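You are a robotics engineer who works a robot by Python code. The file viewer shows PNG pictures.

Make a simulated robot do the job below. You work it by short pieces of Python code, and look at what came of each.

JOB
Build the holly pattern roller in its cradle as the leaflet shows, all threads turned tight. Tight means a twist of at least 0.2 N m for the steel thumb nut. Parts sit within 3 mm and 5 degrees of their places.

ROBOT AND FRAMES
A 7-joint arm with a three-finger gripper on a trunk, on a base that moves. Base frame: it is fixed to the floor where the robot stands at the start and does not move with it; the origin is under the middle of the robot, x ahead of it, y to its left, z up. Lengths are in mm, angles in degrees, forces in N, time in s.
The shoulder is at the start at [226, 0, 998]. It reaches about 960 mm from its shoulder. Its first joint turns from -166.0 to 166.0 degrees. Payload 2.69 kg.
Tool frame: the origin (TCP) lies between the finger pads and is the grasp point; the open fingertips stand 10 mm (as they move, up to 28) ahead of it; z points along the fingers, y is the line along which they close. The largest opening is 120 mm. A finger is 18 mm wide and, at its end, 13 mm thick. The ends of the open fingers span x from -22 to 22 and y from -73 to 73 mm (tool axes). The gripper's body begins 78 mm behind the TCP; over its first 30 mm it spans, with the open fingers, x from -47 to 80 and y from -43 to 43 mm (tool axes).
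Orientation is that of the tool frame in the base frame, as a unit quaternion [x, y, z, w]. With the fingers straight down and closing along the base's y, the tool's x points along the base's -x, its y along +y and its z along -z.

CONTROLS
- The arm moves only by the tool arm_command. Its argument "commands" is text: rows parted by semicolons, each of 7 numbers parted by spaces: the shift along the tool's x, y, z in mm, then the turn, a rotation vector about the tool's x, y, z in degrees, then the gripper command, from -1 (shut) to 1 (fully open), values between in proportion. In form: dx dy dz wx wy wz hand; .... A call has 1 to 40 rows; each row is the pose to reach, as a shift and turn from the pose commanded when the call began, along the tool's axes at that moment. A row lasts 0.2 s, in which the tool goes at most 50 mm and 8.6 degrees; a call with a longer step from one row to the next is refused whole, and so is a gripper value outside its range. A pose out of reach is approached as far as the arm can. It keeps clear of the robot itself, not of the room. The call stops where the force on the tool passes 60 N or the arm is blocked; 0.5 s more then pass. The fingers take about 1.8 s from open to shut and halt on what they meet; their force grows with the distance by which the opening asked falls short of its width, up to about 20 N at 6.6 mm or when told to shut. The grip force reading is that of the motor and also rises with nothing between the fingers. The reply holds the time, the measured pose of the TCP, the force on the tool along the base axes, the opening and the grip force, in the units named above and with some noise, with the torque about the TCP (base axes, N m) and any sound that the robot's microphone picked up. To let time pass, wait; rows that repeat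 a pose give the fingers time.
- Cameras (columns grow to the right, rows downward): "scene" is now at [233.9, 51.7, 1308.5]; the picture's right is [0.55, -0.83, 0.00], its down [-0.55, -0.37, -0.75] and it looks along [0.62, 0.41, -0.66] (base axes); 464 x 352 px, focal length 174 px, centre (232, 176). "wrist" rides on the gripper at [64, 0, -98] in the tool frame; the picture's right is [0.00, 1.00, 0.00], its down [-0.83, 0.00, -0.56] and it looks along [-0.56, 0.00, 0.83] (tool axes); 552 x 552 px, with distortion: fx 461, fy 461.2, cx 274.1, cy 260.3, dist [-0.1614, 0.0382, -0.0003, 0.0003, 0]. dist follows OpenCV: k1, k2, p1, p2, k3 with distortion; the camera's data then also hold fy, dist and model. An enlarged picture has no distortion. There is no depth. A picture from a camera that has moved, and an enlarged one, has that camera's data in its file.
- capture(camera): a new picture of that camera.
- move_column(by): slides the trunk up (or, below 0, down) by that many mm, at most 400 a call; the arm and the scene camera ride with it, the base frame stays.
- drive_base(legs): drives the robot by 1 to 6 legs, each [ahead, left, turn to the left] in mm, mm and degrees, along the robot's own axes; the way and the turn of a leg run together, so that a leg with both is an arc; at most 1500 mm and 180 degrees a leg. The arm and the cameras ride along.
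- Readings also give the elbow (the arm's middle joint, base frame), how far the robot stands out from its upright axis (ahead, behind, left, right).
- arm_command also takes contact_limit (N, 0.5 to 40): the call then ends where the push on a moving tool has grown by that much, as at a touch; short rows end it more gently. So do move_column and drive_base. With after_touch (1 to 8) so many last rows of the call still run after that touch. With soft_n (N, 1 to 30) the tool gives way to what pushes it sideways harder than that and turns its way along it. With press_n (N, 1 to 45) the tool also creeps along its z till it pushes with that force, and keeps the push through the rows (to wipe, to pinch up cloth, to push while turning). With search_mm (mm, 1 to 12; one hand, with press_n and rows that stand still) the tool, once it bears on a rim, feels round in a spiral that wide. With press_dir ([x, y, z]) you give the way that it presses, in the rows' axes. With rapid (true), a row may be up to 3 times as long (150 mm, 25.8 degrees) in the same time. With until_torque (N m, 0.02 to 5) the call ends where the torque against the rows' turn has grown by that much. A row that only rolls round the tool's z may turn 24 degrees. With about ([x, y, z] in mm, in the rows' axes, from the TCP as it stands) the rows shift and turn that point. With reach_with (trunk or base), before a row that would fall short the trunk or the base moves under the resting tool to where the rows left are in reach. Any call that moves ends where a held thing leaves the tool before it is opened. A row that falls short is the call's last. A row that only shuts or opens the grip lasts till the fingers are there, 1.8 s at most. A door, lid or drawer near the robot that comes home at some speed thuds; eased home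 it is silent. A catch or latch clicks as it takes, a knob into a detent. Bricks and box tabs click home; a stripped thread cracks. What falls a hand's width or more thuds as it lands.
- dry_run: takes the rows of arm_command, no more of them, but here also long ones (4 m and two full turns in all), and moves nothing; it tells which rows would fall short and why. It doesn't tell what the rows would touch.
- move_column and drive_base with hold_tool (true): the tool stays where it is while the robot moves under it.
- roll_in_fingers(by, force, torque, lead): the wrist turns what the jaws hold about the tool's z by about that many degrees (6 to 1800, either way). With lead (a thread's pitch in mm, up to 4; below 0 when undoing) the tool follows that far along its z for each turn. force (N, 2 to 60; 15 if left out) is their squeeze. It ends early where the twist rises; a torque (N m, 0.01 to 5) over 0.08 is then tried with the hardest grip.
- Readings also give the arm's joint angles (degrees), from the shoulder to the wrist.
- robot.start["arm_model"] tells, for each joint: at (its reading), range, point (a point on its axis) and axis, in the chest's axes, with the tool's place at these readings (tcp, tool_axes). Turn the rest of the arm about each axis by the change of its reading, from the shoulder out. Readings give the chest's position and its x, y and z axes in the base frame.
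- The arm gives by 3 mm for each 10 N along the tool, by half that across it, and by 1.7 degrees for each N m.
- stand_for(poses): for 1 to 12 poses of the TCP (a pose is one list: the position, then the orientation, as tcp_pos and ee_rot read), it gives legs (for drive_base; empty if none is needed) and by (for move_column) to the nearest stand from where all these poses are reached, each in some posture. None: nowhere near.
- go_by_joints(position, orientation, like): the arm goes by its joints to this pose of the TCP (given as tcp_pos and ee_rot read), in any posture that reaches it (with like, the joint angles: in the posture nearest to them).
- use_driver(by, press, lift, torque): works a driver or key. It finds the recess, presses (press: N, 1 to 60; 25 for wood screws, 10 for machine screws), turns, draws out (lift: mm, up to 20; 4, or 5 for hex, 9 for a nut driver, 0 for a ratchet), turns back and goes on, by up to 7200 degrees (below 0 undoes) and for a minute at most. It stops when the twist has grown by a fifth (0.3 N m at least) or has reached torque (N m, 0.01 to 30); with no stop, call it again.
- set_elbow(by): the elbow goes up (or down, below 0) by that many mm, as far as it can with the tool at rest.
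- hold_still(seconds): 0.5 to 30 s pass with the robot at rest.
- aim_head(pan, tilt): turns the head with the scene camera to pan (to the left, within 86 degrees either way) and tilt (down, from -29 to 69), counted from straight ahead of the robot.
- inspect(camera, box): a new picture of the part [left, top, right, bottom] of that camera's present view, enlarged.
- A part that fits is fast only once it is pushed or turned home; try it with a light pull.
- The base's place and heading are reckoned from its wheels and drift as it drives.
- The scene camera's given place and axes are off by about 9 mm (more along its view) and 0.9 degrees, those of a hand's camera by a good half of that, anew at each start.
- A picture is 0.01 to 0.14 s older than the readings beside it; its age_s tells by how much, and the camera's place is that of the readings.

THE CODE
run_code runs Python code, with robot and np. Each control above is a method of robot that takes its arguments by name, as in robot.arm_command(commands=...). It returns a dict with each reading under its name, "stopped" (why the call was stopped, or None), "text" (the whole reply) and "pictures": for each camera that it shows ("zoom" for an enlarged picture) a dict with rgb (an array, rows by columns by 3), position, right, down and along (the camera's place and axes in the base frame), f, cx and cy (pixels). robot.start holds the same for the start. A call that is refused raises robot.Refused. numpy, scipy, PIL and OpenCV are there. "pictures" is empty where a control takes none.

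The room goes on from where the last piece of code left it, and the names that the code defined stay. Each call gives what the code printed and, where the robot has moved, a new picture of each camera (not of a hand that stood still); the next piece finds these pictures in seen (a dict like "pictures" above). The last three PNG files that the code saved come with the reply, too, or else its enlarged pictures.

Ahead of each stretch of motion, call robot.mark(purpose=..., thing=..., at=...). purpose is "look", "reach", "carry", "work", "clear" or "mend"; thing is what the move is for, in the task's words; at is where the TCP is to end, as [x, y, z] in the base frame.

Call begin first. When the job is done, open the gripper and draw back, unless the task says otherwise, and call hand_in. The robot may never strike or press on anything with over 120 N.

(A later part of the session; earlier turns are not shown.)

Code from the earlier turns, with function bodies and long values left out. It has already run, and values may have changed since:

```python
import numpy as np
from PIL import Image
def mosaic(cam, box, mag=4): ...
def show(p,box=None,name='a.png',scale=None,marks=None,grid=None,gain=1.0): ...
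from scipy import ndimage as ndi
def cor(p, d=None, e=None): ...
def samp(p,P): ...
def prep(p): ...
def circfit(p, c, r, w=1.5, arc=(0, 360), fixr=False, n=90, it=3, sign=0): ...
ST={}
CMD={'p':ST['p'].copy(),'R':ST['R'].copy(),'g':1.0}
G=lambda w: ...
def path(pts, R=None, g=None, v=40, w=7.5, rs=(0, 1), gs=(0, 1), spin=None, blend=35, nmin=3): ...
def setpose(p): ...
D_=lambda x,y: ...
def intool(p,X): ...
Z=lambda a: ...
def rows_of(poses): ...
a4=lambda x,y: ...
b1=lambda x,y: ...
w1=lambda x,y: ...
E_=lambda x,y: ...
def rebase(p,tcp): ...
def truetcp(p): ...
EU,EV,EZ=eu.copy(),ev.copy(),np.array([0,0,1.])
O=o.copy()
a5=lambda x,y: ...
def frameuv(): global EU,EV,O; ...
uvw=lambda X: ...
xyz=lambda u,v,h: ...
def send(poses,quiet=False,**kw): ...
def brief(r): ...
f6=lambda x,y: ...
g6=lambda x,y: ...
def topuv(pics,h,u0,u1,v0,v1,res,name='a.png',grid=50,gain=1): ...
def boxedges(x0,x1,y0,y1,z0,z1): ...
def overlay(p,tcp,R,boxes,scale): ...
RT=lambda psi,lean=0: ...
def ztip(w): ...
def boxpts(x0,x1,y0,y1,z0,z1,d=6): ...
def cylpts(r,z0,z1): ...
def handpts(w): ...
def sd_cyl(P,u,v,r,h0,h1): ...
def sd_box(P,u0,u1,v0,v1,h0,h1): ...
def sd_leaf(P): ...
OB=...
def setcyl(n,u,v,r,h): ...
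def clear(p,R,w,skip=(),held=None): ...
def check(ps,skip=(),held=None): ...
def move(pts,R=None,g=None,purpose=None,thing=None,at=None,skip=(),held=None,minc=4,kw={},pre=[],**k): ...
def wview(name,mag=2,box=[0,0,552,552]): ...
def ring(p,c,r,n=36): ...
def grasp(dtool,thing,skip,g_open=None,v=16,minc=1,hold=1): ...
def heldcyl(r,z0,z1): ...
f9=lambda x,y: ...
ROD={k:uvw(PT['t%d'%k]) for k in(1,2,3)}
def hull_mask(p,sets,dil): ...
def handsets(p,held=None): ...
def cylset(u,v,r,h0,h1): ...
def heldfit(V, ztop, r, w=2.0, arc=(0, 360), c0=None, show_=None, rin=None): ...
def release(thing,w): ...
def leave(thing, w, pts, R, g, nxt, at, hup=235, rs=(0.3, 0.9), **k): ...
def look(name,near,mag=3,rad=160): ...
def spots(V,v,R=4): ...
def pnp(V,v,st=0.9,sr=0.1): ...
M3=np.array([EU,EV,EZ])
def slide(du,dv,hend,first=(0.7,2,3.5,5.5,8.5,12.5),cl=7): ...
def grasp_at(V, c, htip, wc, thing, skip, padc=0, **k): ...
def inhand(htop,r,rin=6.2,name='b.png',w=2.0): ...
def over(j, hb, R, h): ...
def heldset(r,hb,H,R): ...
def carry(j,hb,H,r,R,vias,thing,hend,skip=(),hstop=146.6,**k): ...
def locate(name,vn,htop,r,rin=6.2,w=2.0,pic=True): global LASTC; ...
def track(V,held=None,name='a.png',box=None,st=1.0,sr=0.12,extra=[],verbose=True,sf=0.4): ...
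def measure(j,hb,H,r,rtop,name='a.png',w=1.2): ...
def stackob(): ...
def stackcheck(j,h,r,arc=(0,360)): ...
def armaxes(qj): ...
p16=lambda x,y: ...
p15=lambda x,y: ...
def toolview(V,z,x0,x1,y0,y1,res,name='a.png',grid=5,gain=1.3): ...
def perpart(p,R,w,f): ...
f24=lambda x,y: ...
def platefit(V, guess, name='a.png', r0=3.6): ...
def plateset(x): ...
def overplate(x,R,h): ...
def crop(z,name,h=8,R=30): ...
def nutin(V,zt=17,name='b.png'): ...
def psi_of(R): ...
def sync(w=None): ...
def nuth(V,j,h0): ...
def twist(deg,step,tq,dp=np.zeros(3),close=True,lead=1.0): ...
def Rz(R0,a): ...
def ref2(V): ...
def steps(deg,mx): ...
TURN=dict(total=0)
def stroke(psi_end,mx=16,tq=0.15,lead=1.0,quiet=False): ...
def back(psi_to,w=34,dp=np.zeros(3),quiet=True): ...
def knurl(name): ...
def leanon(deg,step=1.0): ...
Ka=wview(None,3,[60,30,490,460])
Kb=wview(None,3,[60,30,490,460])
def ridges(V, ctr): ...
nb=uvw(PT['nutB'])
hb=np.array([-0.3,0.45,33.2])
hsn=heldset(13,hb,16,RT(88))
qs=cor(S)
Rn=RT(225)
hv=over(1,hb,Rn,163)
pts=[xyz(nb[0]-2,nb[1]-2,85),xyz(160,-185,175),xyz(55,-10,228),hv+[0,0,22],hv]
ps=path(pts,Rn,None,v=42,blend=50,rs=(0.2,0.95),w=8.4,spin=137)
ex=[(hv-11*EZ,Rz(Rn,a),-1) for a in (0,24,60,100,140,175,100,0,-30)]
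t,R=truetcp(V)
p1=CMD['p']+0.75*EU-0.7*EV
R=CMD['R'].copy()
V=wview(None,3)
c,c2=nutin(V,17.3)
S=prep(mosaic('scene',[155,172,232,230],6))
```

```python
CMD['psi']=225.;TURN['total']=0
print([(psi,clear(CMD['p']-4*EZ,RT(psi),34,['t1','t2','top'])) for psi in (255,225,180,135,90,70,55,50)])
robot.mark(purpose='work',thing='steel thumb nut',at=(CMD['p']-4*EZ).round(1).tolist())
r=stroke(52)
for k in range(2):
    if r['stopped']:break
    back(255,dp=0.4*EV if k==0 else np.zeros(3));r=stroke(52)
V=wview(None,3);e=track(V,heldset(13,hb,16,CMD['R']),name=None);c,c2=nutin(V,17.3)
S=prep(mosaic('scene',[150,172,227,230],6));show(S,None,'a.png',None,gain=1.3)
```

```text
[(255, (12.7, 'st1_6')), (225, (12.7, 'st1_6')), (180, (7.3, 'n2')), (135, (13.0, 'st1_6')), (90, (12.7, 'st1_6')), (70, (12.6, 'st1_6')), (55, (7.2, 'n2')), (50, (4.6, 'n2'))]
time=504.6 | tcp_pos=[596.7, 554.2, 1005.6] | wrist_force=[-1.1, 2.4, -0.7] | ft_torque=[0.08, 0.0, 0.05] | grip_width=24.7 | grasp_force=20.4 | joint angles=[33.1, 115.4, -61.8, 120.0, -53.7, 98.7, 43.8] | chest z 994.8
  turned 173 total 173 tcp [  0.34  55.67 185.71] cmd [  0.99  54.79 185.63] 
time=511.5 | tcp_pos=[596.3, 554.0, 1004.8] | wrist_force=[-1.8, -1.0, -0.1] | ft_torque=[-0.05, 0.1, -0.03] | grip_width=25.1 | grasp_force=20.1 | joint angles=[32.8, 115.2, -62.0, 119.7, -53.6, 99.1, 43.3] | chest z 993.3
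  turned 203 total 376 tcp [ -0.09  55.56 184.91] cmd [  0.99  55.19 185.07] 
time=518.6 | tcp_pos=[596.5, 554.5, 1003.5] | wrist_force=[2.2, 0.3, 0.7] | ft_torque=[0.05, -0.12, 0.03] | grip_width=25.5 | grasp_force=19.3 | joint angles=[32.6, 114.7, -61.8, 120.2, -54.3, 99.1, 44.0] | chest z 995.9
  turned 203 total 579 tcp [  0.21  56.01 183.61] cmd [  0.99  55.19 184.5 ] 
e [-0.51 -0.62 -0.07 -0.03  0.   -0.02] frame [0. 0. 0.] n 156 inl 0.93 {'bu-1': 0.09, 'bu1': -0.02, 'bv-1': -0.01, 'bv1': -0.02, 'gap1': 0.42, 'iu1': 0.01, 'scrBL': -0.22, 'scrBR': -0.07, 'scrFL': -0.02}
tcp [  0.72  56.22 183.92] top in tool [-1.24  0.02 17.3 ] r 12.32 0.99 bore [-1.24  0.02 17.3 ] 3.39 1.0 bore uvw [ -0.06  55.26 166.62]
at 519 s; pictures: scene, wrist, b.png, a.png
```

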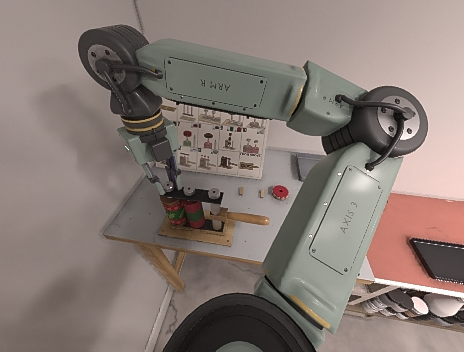

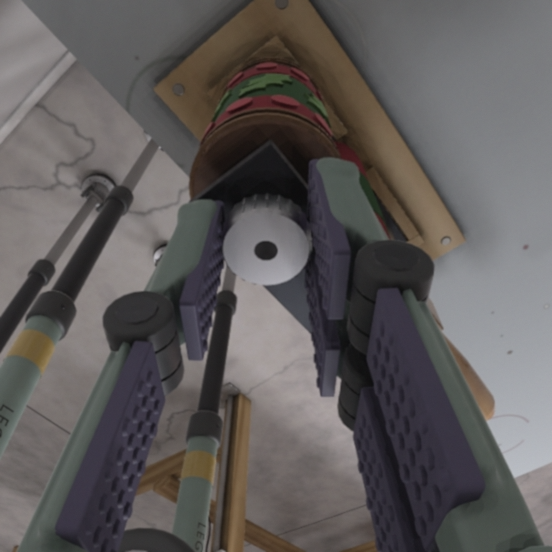

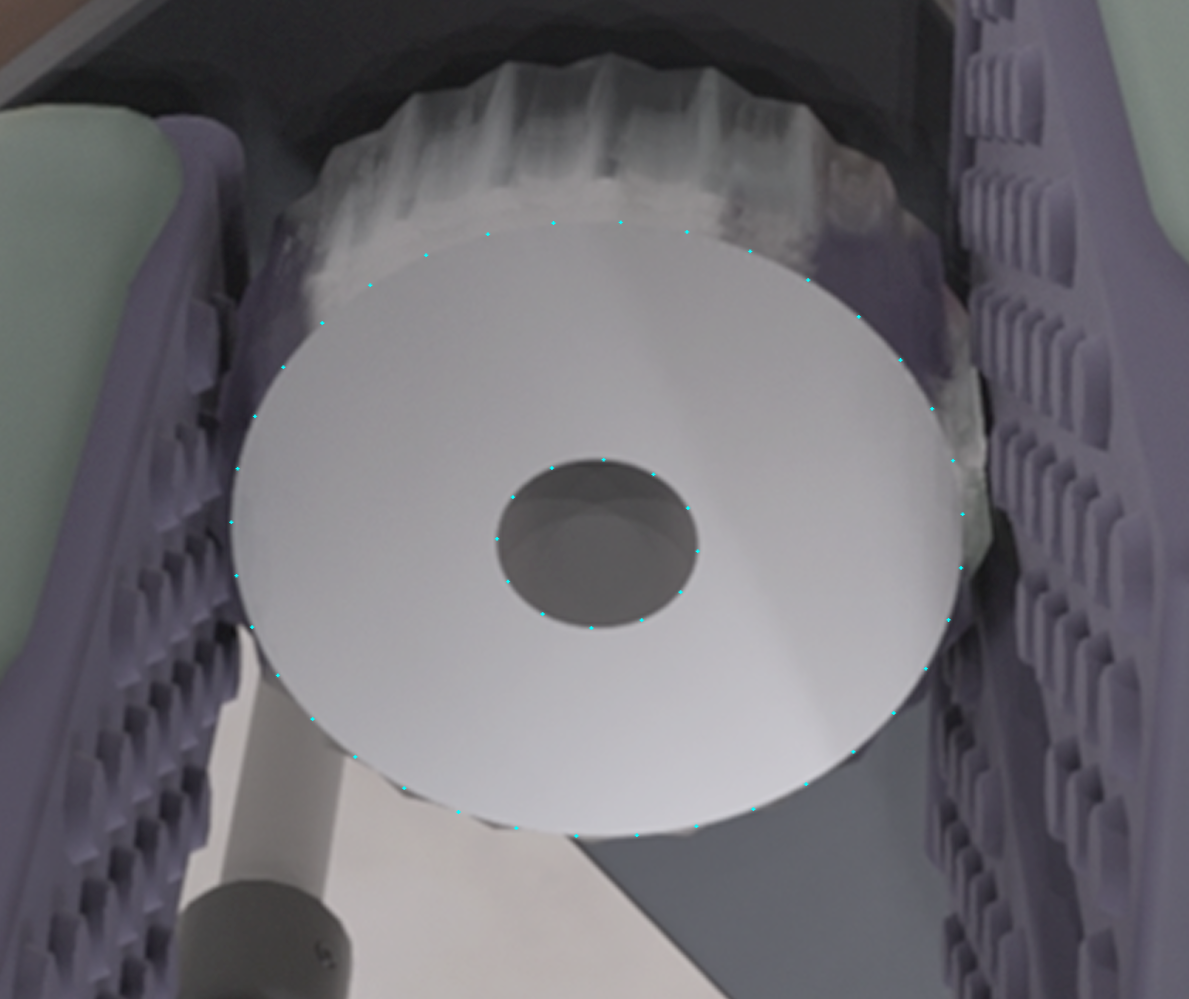

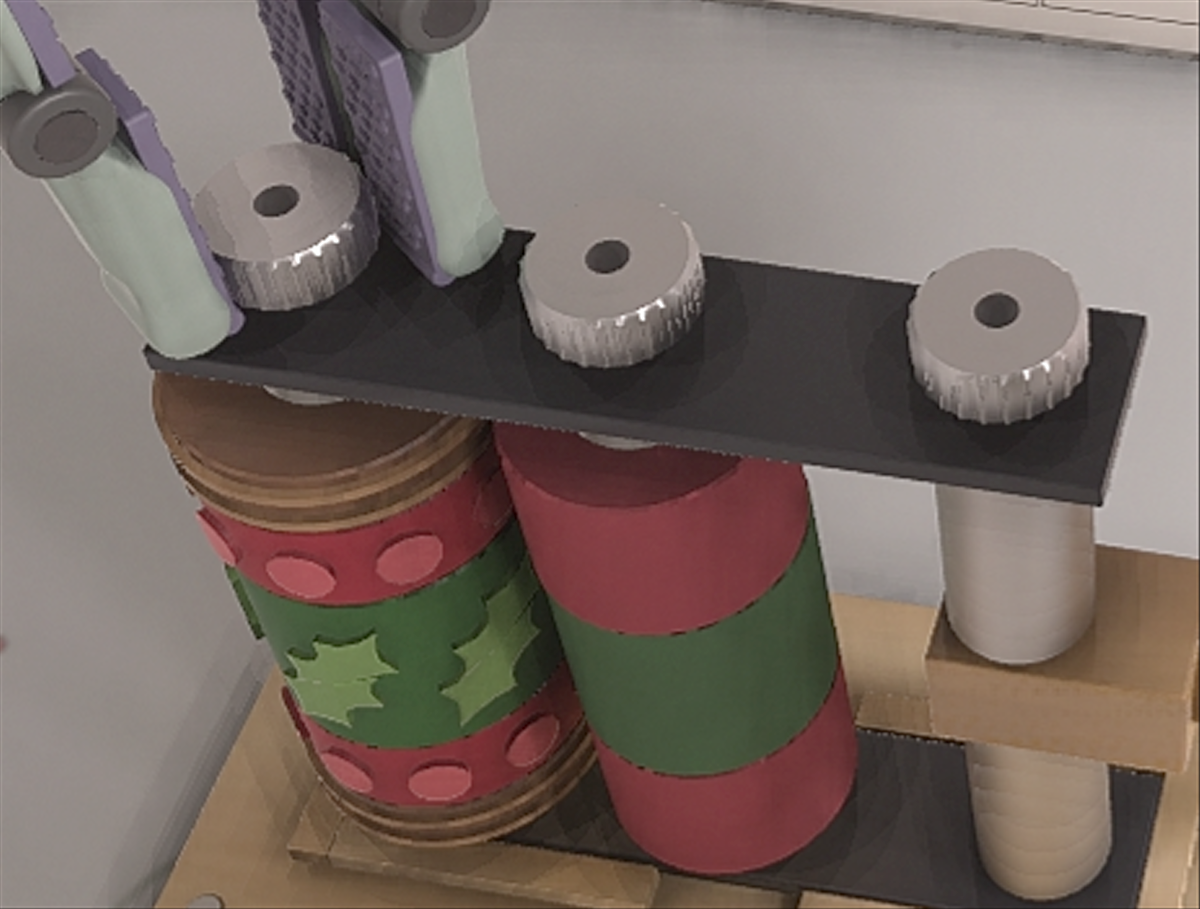

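```python
for k in range(4):
    back(255,dp=-0.3*EU if k==0 else np.zeros(3));r=stroke(52)
    if r['stopped']:break
if not r['stopped']:
    back(255);r=stroke(110,mx=4,tq=0.3,lead=0.3)
V=wview(None,3);e=track(V,heldset(13,hb,16,CMD['R']),name=None);c,c2=nutin(V,17.3)
S=prep(mosaic('scene',[150,172,227,230],6));show(S,None,'a.png',None,gain=1.3)
```

```text
time=525.7 | tcp_pos=[595.9, 554.0, 1002.9] | wrist_force=[-0.4, 0.7, 0.2] | ft_torque=[0.01, -0.01, 0.01] | grip_width=25.2 | grasp_force=19.5 | joint angles=[32.6, 114.6, -61.8, 120.2, -54.2, 99.3, 44.3] | chest z 994.0
  turned 203 total 782 tcp [ -0.48  55.65 183.01] cmd [  0.69  55.19 183.94] 
time=532.3 | tcp_pos=[595.9, 555.1, 1001.7] | wrist_force=[-1.7, 2.4, 0.0] | ft_torque=[0.06, -0.03, 0.05] | grip_width=25.4 | grasp_force=20.2 | joint angles=[33.4, 115.6, -62.3, 120.5, -53.9, 97.9, 43.5] | chest z 995.6
  turned 203 total 985 tcp [ -0.25  56.72 181.81] cmd [  0.69  55.19 183.38] 
time=539.3 | tcp_pos=[596.3, 554.5, 999.6] | wrist_force=[-1.4, 2.8, 3.0] | ft_torque=[0.02, -0.16, 0.01] | grip_width=25.1 | grasp_force=20.0 | joint angles=[32.1, 113.9, -61.6, 120.2, -54.7, 99.7, 44.6] | chest z 993.6
  turned 203 total 1188 tcp [  0.01  56.05 179.71] cmd [  0.69  55.19 182.81] 
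time=546.0 | tcp_pos=[595.8, 553.4, 1002.0] | wrist_force=[1.0, -0.1, 0.1] | ft_torque=[0.02, 0.0, 0.01] | grip_width=25.2 | grasp_force=19.8 | joint angles=[32.0, 113.6, -61.6, 120.5, -55.0, 99.9, 44.9] | chest z 994.0
  turned 203 total 1391 tcp [ -0.71  55.08 182.11] cmd [  0.69  55.19 182.25] 
time=554.4 | tcp_pos=[596.3, 553.3, 1000.3] | wrist_force=[-0.3, 0.8, -0.7] | ft_torque=[0.0, 0.02, -0.14] | grip_width=25.0 | grasp_force=20.6 | joint angles=[32.3, 113.7, -61.9, 120.5, -54.8, 99.5, -91.7] | chest z 995.6 stopped in row 20: the torque grew by the amount asked; the commanded pose is now the measured one
  turned 67 total 1458 tcp [ -0.24  54.88 180.41] cmd [ -0.24  54.88 180.41] stopped in row 20: the torque grew by the amount asked; the commanded pose is now the measured one
e [ 0.59  1.19 -0.61  0.1   0.   -0.09] frame [0.2  0.09 0.  ] n 166 inl 0.83 {'bu-1': 0.01, 'bv-1': 0.01, 'bv1': -0.02, 'gap1': -0.4, 'iu-1': -0.03, 'iv-1': -0.41, 'rod2t-1': 0.27, 'rod2t1': 0.22, 'rodtip2': -0.0, 'scrFL': -0.14, 'scrFR': -0.26}
tcp [  0.48  55.57 181.69] top in tool [-0.72  0.27 17.3 ] r 12.31 0.96 bore [-0.68  0.28 17.3 ] 3.4 1.0 bore uvw [  1.06  55.97 164.39]
at 554 s; pictures: scene, wrist, b.png, a.png
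```

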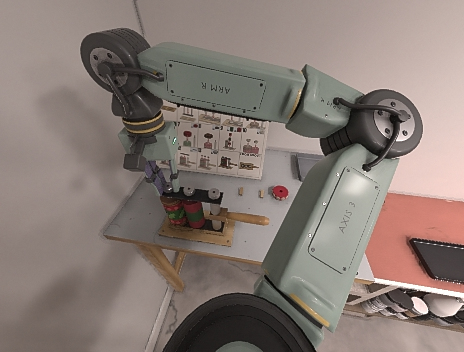

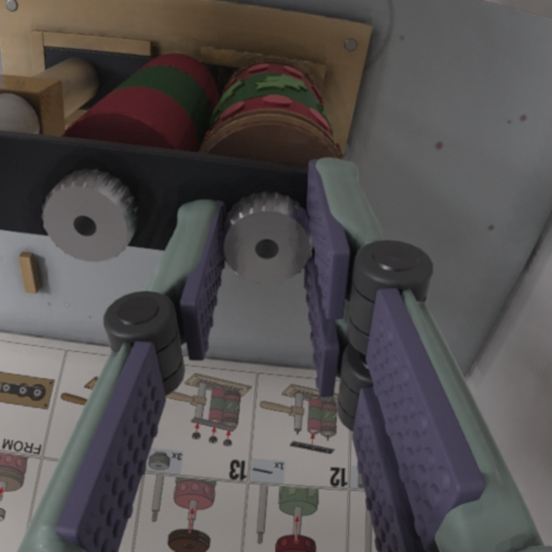

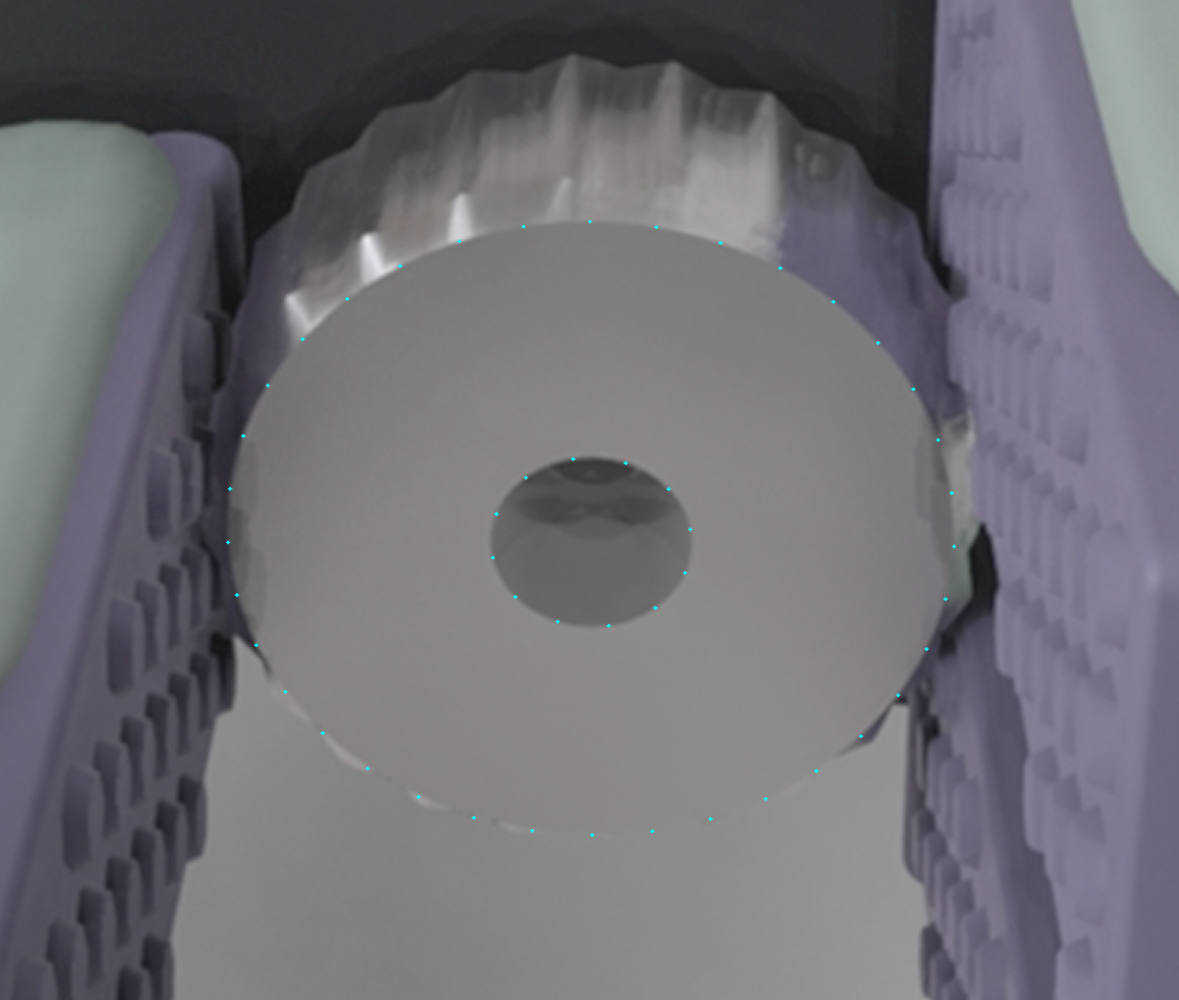

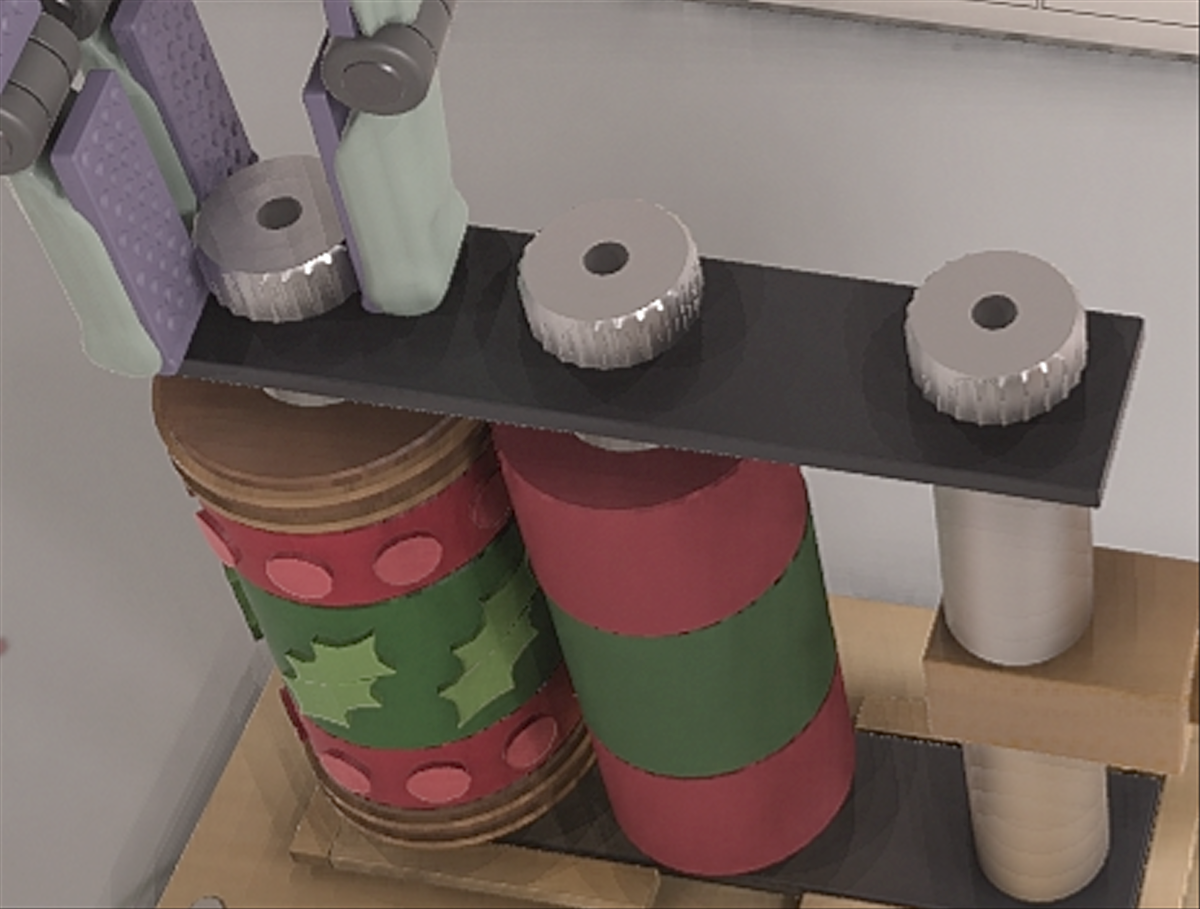

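```python
def phase(V,ctr):
    # angle of the 24 ridges (mod 15 deg) from the lower outline of the head on the camera's side
    q=cor(V);c,rf,m,sh=circfit(q,ctr,3.38,1.5);c,rf,m,sh=circfit(q,c,rf,0.5)
    d=M3@(q['position']-c);a0=np.arctan2(d[1],d[0]);a=a0+np.radians(np.linspace(-37.5,37.5,150,endpoint=False));rr=np.linspace(11.3,14.3,61)
    P=c-10.5*EZ+(np.cos(a)[:,None,None]*EU+np.sin(a)[:,None,None]*EV)*rr[None,:,None]
    I=samp(q,P).mean(2);g=-ndi.gaussian_filter1d(I,1.5,axis=1,order=1);e=rr[g.argmax(1)];e=e-np.polyval(np.polyfit(a,e,2),a);e=np.clip(e,-.4,.4)
    z=(e*np.exp(24j*a)).mean();return round(np.degrees(np.angle(z))/24%15,2),round(2*abs(z),2)
def tr(V):
    track(V,heldset(13,hb,16,V['R']),name=None,verbose=False);return V
print('nut3 before/after last stroke',phase(Ka,xyz(-0.3,-55.8,164.7)),phase(Kb,xyz(-0.3,-55.8,164.7)))
print('nut1 before',phase(V,xyz(0.8,56,164.7)))
p=CMD['p'];R0=CMD['R'];robot.mark(purpose='work',thing='steel thumb nut',at=p.round(1).tolist())
r=send([(p,Rz(R0,a),-1) for a in (2,5,8,11)])
V1=tr(wview(None,3));print('nut1 after',phase(V1,xyz(0.8,56,164.7)),psi_of(ST['R']))
```

```text
nut3 before/after last stroke (np.float64(3.19), np.float64(0.2)) (np.float64(1.97), np.float64(0.2))
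nut1 before (np.float64(11.36), np.float64(0.22))
time=555.5 | tcp_pos=[596.0, 553.2, 1000.3] | wrist_force=[-0.2, -0.6, -0.2] | ft_torque=[-0.01, -0.03, 0.11] | grip_width=25.1 | grasp_force=19.4 | joint angles=[31.9, 113.2, -61.7, 120.5, -55.0, 100.1, -81.0] | chest z 995.5
e [ 0.85  0.68 -0.91  0.05 -0.09  0.12] frame [ 0.17 -0.07  0.  ] n 204 inl 0.8 
nut1 after (np.float64(10.12), np.float64(0.2)) 178.006600013456
at 556 s; pictures: scene, wrist, 1614_zoom.png, 1615_zoom.png, 1616_zoom.png
```

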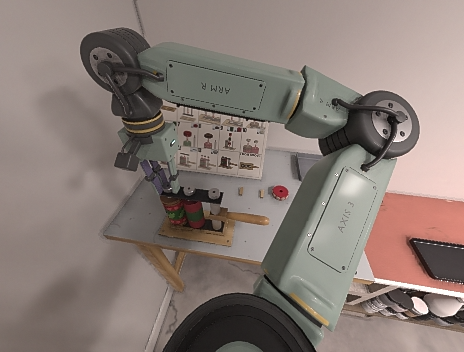

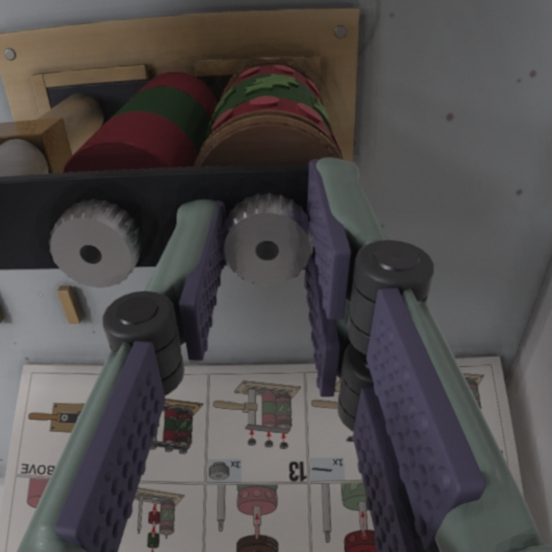

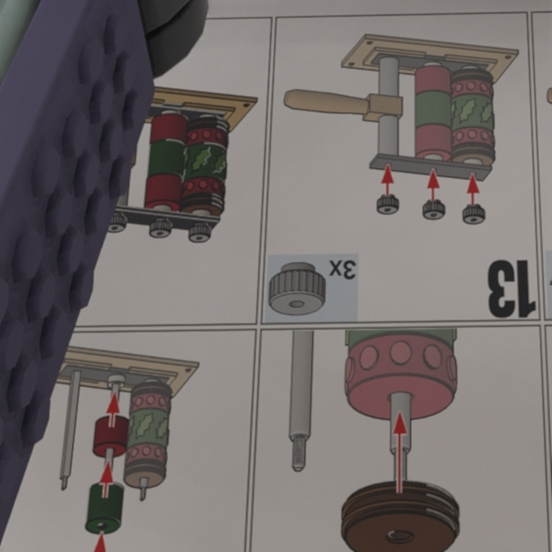

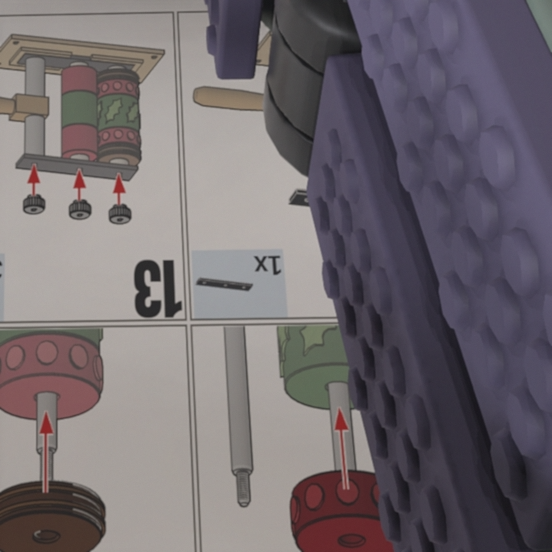

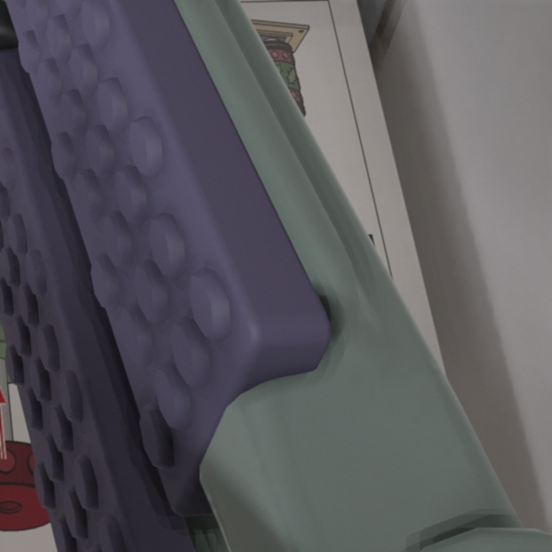

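```python
def line(V):
    q=cor(V);o=[]
    for j in (1,2):
        c,rf,m,sh=circfit(q,xyz(ROD[j][0]+0.3,ROD[j][1],164.7),3.38,1.5);c,rf,m,sh=circfit(q,c,rf,0.5);o.append(uvw(c))
    d=o[0]-o[1];return round(np.degrees(np.arctan2(d[1],d[0])),2),round(np.linalg.norm(d),2),round(sh,2)
print('line before/after short turn',line(V),line(V1))
S0=prep(mosaic('scene',[150,172,227,230],6))
p=CMD['p'];R0=CMD['R']
r=send([(p,Rz(R0,a),-1) for a in steps(60,5)])
V2=tr(wview(None,3));print('nut1 after',phase(V2,xyz(0.8,56,164.7)),line(V2),psi_of(ST['R']))
S1=prep(mosaic('scene',[150,172,227,230],6));show(S1,None,'a.png',None,gain=1.3)
```

```text
line before/after short turn (np.float64(89.62), np.float64(52.22), 1.0) (np.float64(89.54), np.float64(52.22), 1.0)
time=558.6 | tcp_pos=[597.0, 554.8, 1000.4] | wrist_force=[-1.6, 0.7, 0.5] | ft_torque=[0.03, 0.01, 0.12] | grip_width=25.1 | grasp_force=20.0 | joint angles=[31.8, 112.8, -61.7, 120.5, -55.4, 100.1, -20.7] | chest z 997.2
e [ 1.36 -0.08 -1.14  0.04 -0.04  0.03] frame [0. 0. 0.] n 152 inl 0.97 
nut1 after (np.float64(9.39), np.float64(0.27)) (np.float64(89.59), np.float64(52.13), 0.98) 117.8533046129632
at 559 s; pictures: scene, wrist, a.png
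```

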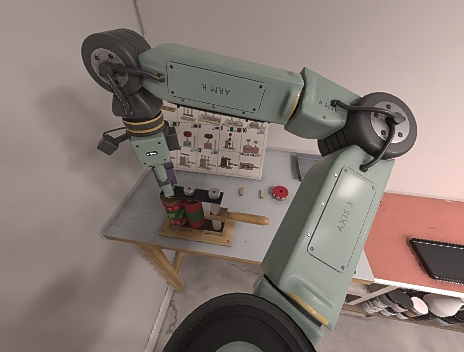

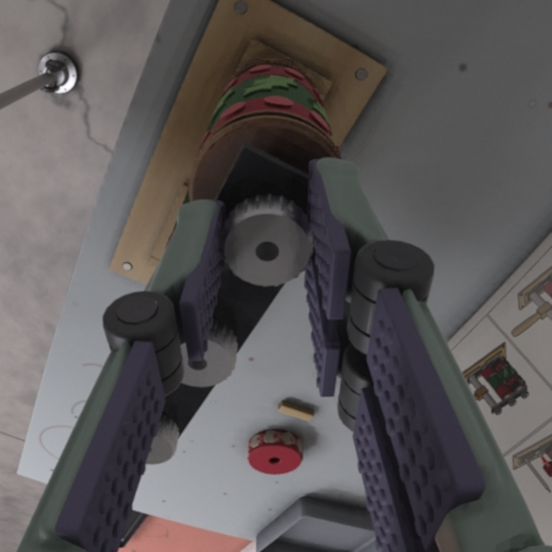

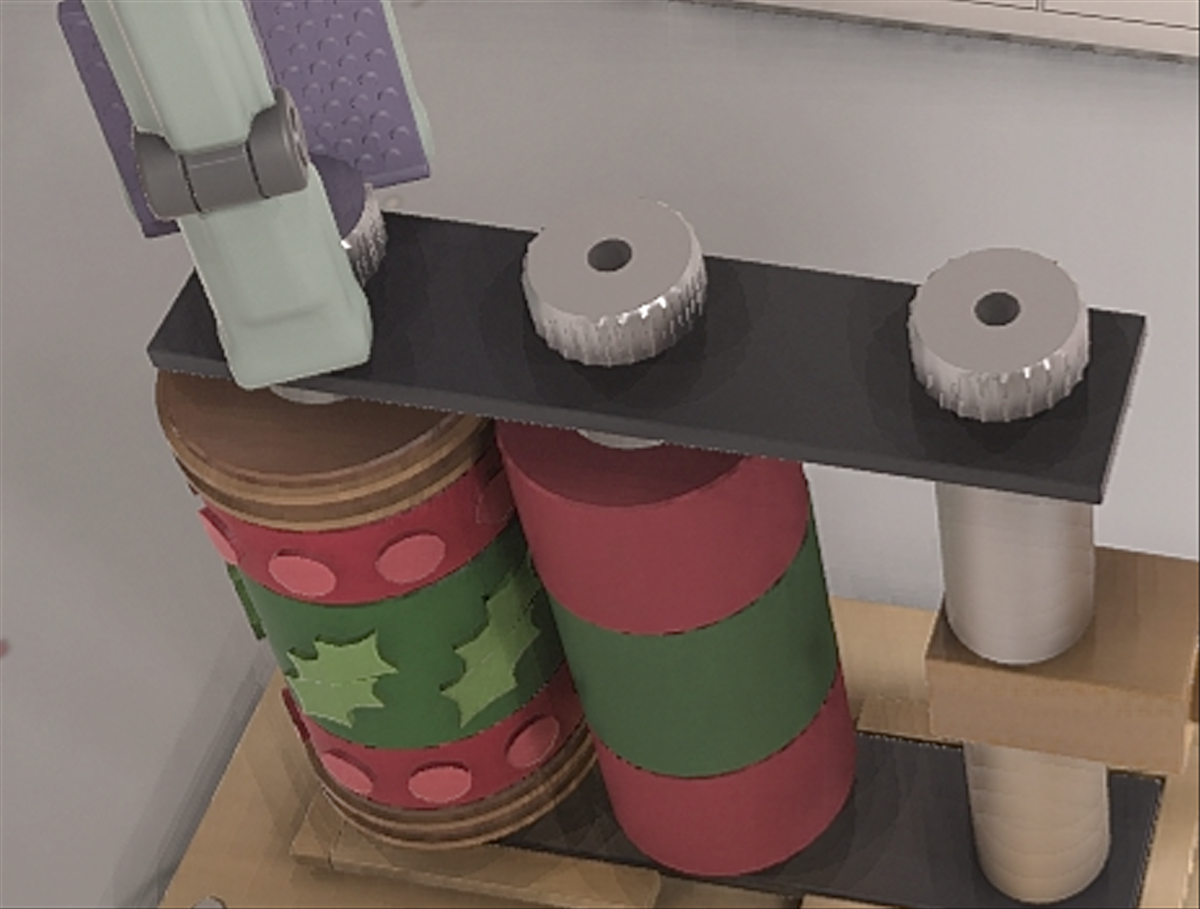

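```python
def line23(V):
    q=cor(V);o=[]
    for j in (2,3):
        c,rf,m,sh=circfit(q,xyz(ROD[j][0],ROD[j][1],164.7),3.38,1.8);c,rf,m,sh=circfit(q,c,rf,0.5);o.append(uvw(c));print('  ',j,uvw(c),round(rf,2),round(sh,2))
    d=o[0]-o[1];return round(np.degrees(np.arctan2(d[1],d[0])),2),round(np.linalg.norm(d),2)
def plateyaw(V,vs):
    q=cor(V);o=[]
    for s in (1,):
        us=np.linspace(14.5,19,46);P=O+(s*us)[None,:,None]*EU+vs[:,None,None]*EV+148.6*EZ;I=samp(q,P).mean(2);g=ndi.gaussian_filter1d(I,1.2,axis=1,order=1);e=us[g.argmax(1)]
        k=np.polyfit(vs,e,1);o.append((round(90-np.degrees(k[0]),2),round(float(np.std(e-np.polyval(k,vs))),2)))
    return o
print(plateyaw(Ka,np.arange(-22,20,1.)),plateyaw(Kb,np.arange(-32,-12,1.)))
Image.fromarray(np.hstack([show(K,None,None,0.45,gain=1.3) for K in (Ka,Kb)])).save('a.png')
print(line23(Ka),line23(Kb))
```

```text
[(np.float64(88.76), 0.92)] [(np.float64(89.68), 0.03)]
   2 [  0.54   3.65 164.7 ] 3.39 1.0
   3 [  0.2  -56.53 164.7 ] 3.38 1.0
   2 [  0.39   4.93 164.7 ] 3.37 0.89
   3 [ -0.84 -56.82 164.7 ] 3.4 1.0
(np.float64(89.67), np.float64(60.19)) (np.float64(88.86), np.float64(61.76))
at 559 s; pictures: a.png
```

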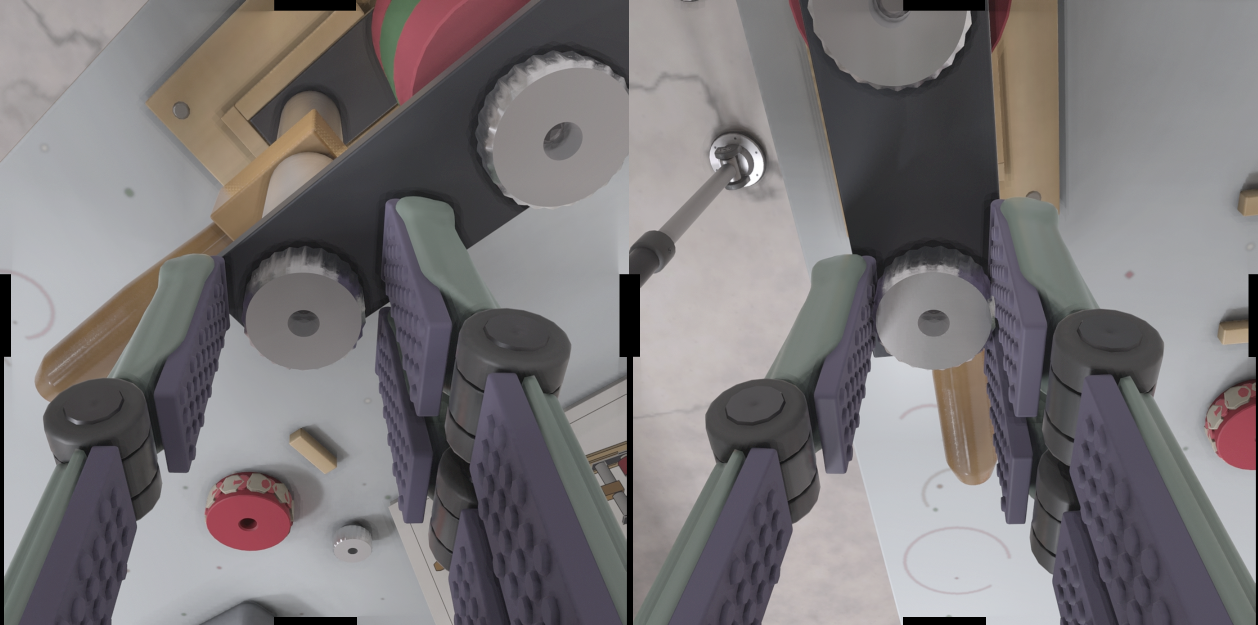

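```python
OB['n1']=lambda P:sd_cyl(P,0.5,56,13,148,165)
release('steel thumb nut',38)
u0=uvw(CMD['p']);R135=RT(135)
pts=[xyz(u0[0],u0[1],216),xyz(-0.3,-56,216),xyz(-0.3,-56,182.3)]
ps=path(pts,R135,G(38),v=34,blend=17,rs=(0.2,0.75))
for p,R,g in ps:print(uvw(p),clear(p,R,38,['top']))
r=move(pts,R135,G(38),'reach','steel thumb nut',None,minc=2.5,v=34,blend=17,rs=(0.2,0.75))
Kc=tr(wview(None,3));c,c2=nutin(Kc,uvw(truetcp(Kc)[0])[2]-164.7);print(phase(Kc,xyz(-0.3,-55.8,164.7)),line23(Kc))
```

```text
time=559.1 | tcp_pos=[597.2, 554.7, 1000.4] | wrist_force=[0.0, 1.0, -0.7] | mean force=[-0.85, 0.52, 0.27] | ft_torque=[0.01, -0.02, 0.0] | grip_width=38.3 | grasp_force=0.0 | joint angles=[31.8, 112.8, -61.7, 120.5, -55.4, 100.1, -20.7] | chest z 997.1
[ -0.24  54.88 189.52] (5.1, 'n1')
[ -0.24  47.84 213.82] (20.8, 'n1')
[ -0.26  16.32 216.  ] (22.9, 'n2')
[ -0.28 -15.55 216.  ] (23.0, 'n2')
[ -0.3  -47.26 214.62] (21.6, 'n3')
[ -0.3  -56.   191.41] (6.2, 'n3')
[ -0.3 -56.  182.3] (6.2, 'n3')
rows 7 clearance (5.1, 'n1', 0)
time=561.0 | tcp_pos=[619.7, 445.2, 1001.2] | wrist_force=[0.0, 0.2, 0.1] | ft_torque=[0.03, 0.02, -0.01] | grip_width=38.3 | grasp_force=0.0 | joint angles=[52.9, 109.6, -54.4, 128.2, -51.7, 103.2, -49.8] | chest z 995.4
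e [ 0.13  0.37 -0.02  0.07  0.   -0.02] frame [ 0.17 -0.11  0.  ] n 131 inl 0.79 
tcp [  0.17 -56.13 182.31] top in tool [ 0.16 -0.06 17.61] r 12.23 0.93 bore [ 0.17 -0.06 17.61] 3.38 1.0 bore uvw [ -0.04 -56.14 164.7 ]
   2 [  0.33   3.96 164.7 ] 3.38 1.0
   3 [ -0.04 -56.14 164.7 ] 3.38 1.0
(np.float64(1.89), np.float64(0.21)) (np.float64(89.65), np.float64(60.1))
at 561 s; pictures: scene, wrist, b.png
```

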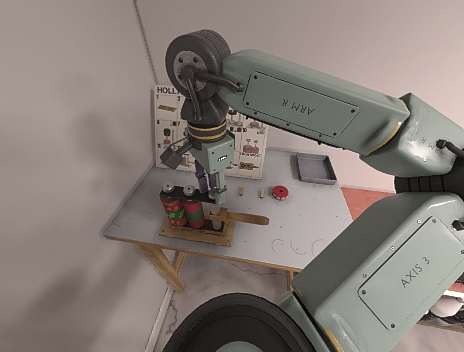

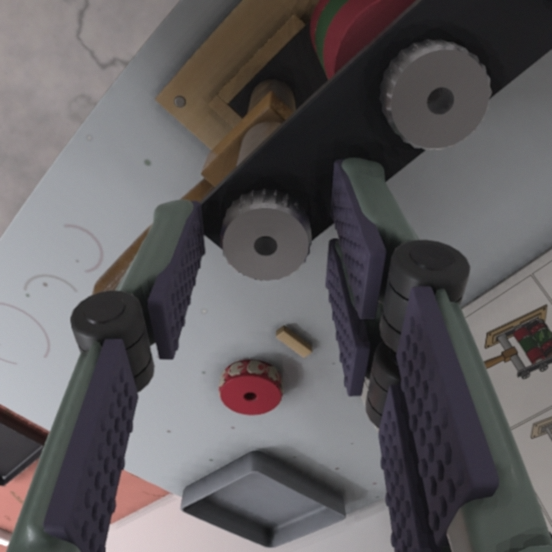

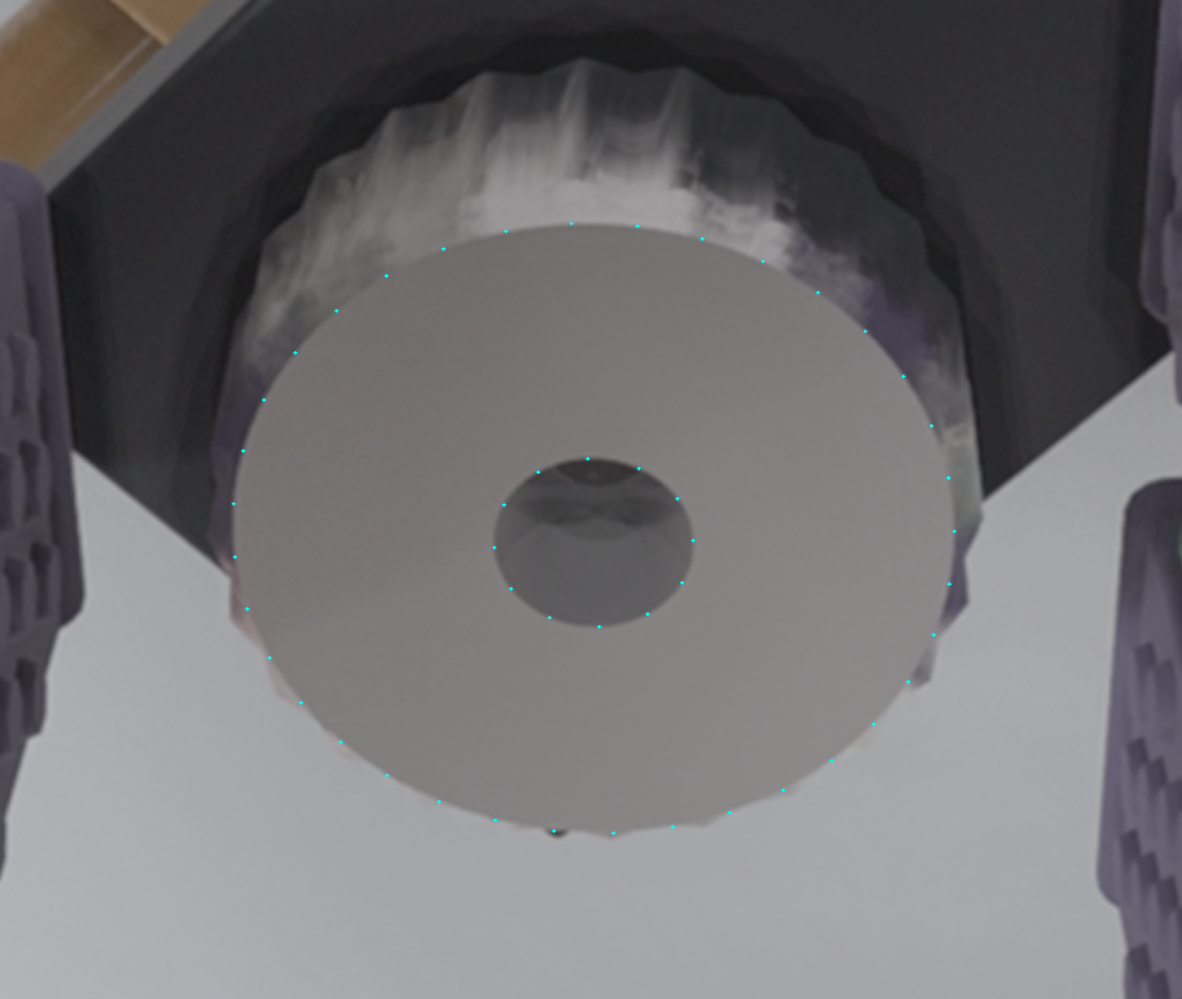

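```python
p=CMD['p'];R0=CMD['R'];robot.mark(purpose='work',thing='steel thumb nut',at=p.round(1).tolist())
r=send([(p,R0,-1)]+[(p,Rz(R0,a),-1) for a in steps(55,5)])
Kd=tr(wview(None,3));print(phase(Kd,xyz(-0.3,-55.8,164.7)),line23(Kd),psi_of(ST['R']))
show(Kd,None,'a.png',None,gain=1.3);
```

```text
time=564.4 | tcp_pos=[621.9, 446.1, 1002.0] | wrist_force=[-1.4, 2.3, -0.7] | ft_torque=[0.1, 0.04, 0.1] | grip_width=25.2 | grasp_force=20.0 | joint angles=[55.5, 112.9, -55.7, 128.0, -50.3, 99.6, 1.9] | chest z 996.8
e [-0.19 -0.36 -0.59 -0.03 -0.19  0.  ] frame [ 0.67 -0.16  0.01] n 129 inl 0.53 
   2 [  2.32   4.67 164.7 ] 2.64 0.93
   3 [  1.12 -55.69 164.7 ] 3.37 1.0
(np.float64(1.97), np.float64(0.2)) (np.float64(88.86), np.float64(60.38)) 80.66256513473918
at 564 s; pictures: scene, wrist, a.png
```

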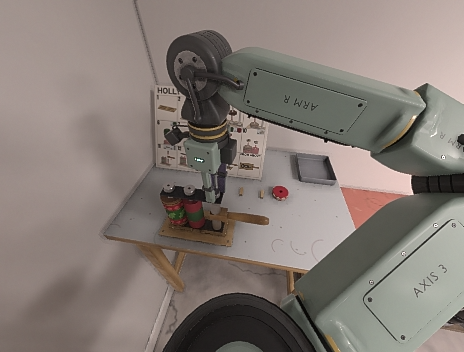

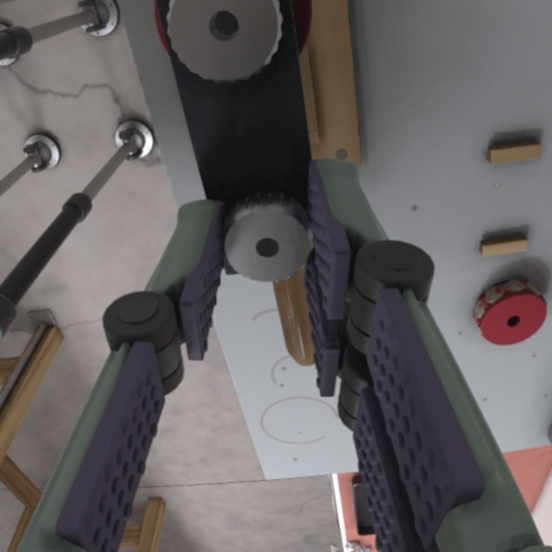

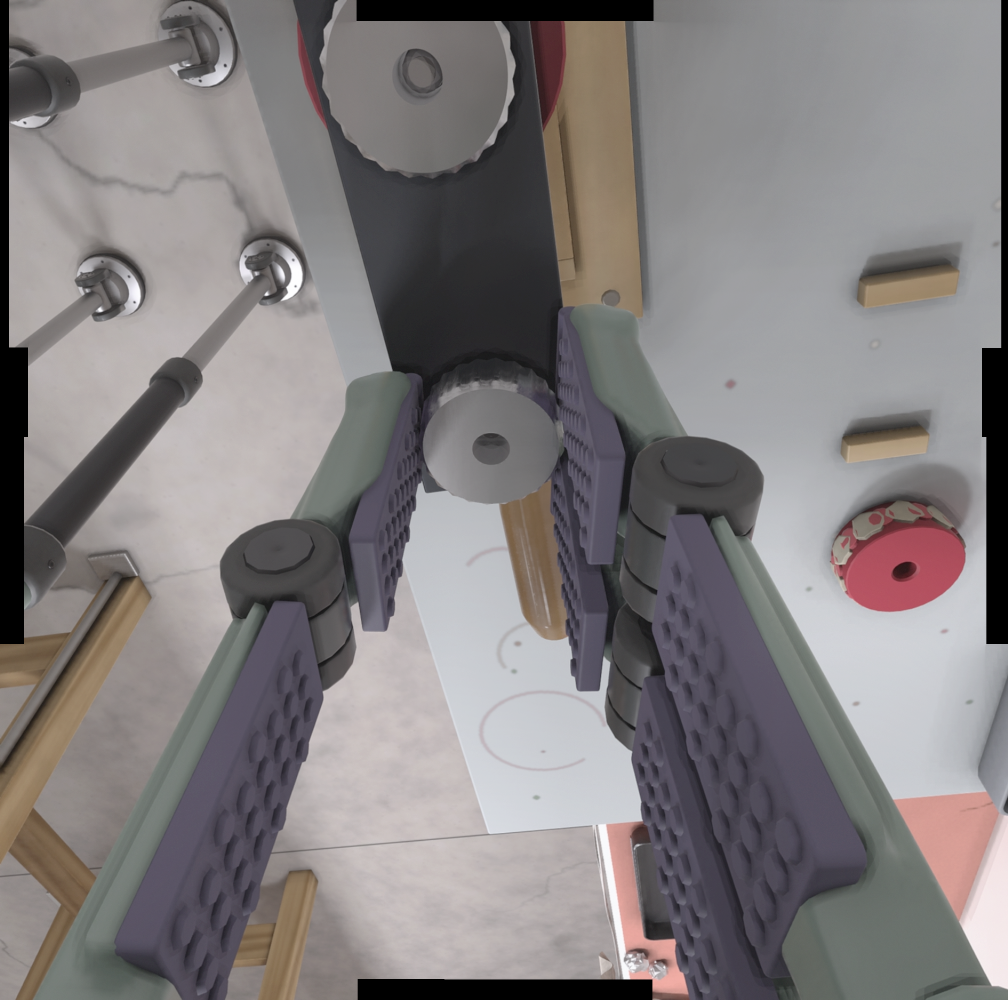

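```python
release('steel thumb nut',40)
u0=uvw(CMD['p'])
r=move([xyz(u0[0],u0[1],240),xyz(70,-190,300)],RT(85),G(70),'clear','holly pattern roller',None,minc=2.5,v=36,blend=28,gs=(0.4,0.9))
S=prep(mosaic('scene',[150,172,275,252],6));show(S,None,'a.png',None,gain=1.25)
S2=prep(mosaic('scene',[95,80,345,290],3));show(S2,None,'b.png',None,gain=1.2)
L=prep(mosaic('scene',[215,145,270,178],6));show(L,None,'c.png',None,gain=1.2);
```

```text
time=565.2 | tcp_pos=[620.4, 444.7, 1002.9] | wrist_force=[0.4, -0.7, -0.5] | mean force=[-0.63, 0.83, -0.2] | ft_torque=[0.0, 0.0, -0.04] | grip_width=40.2 | grasp_force=0.1 | joint angles=[55.4, 113.2, -55.8, 127.9, -50.3, 99.8, 2.0] | chest z 996.8
rows 8 clearance (7.2, 'n3', 0)
time=567.3 | tcp_pos=[718.0, 329.0, 1121.1] | wrist_force=[0.7, 1.0, 0.7] | ft_torque=[-0.01, 0.0, 0.02] | grip_width=69.7 | grasp_force=0.1 | joint angles=[68.5, 117.6, -51.8, 103.4, -50.3, 115.2, -32.1] | chest z 996.6
at 567 s; pictures: scene, wrist, a.png, b.png, c.png
```

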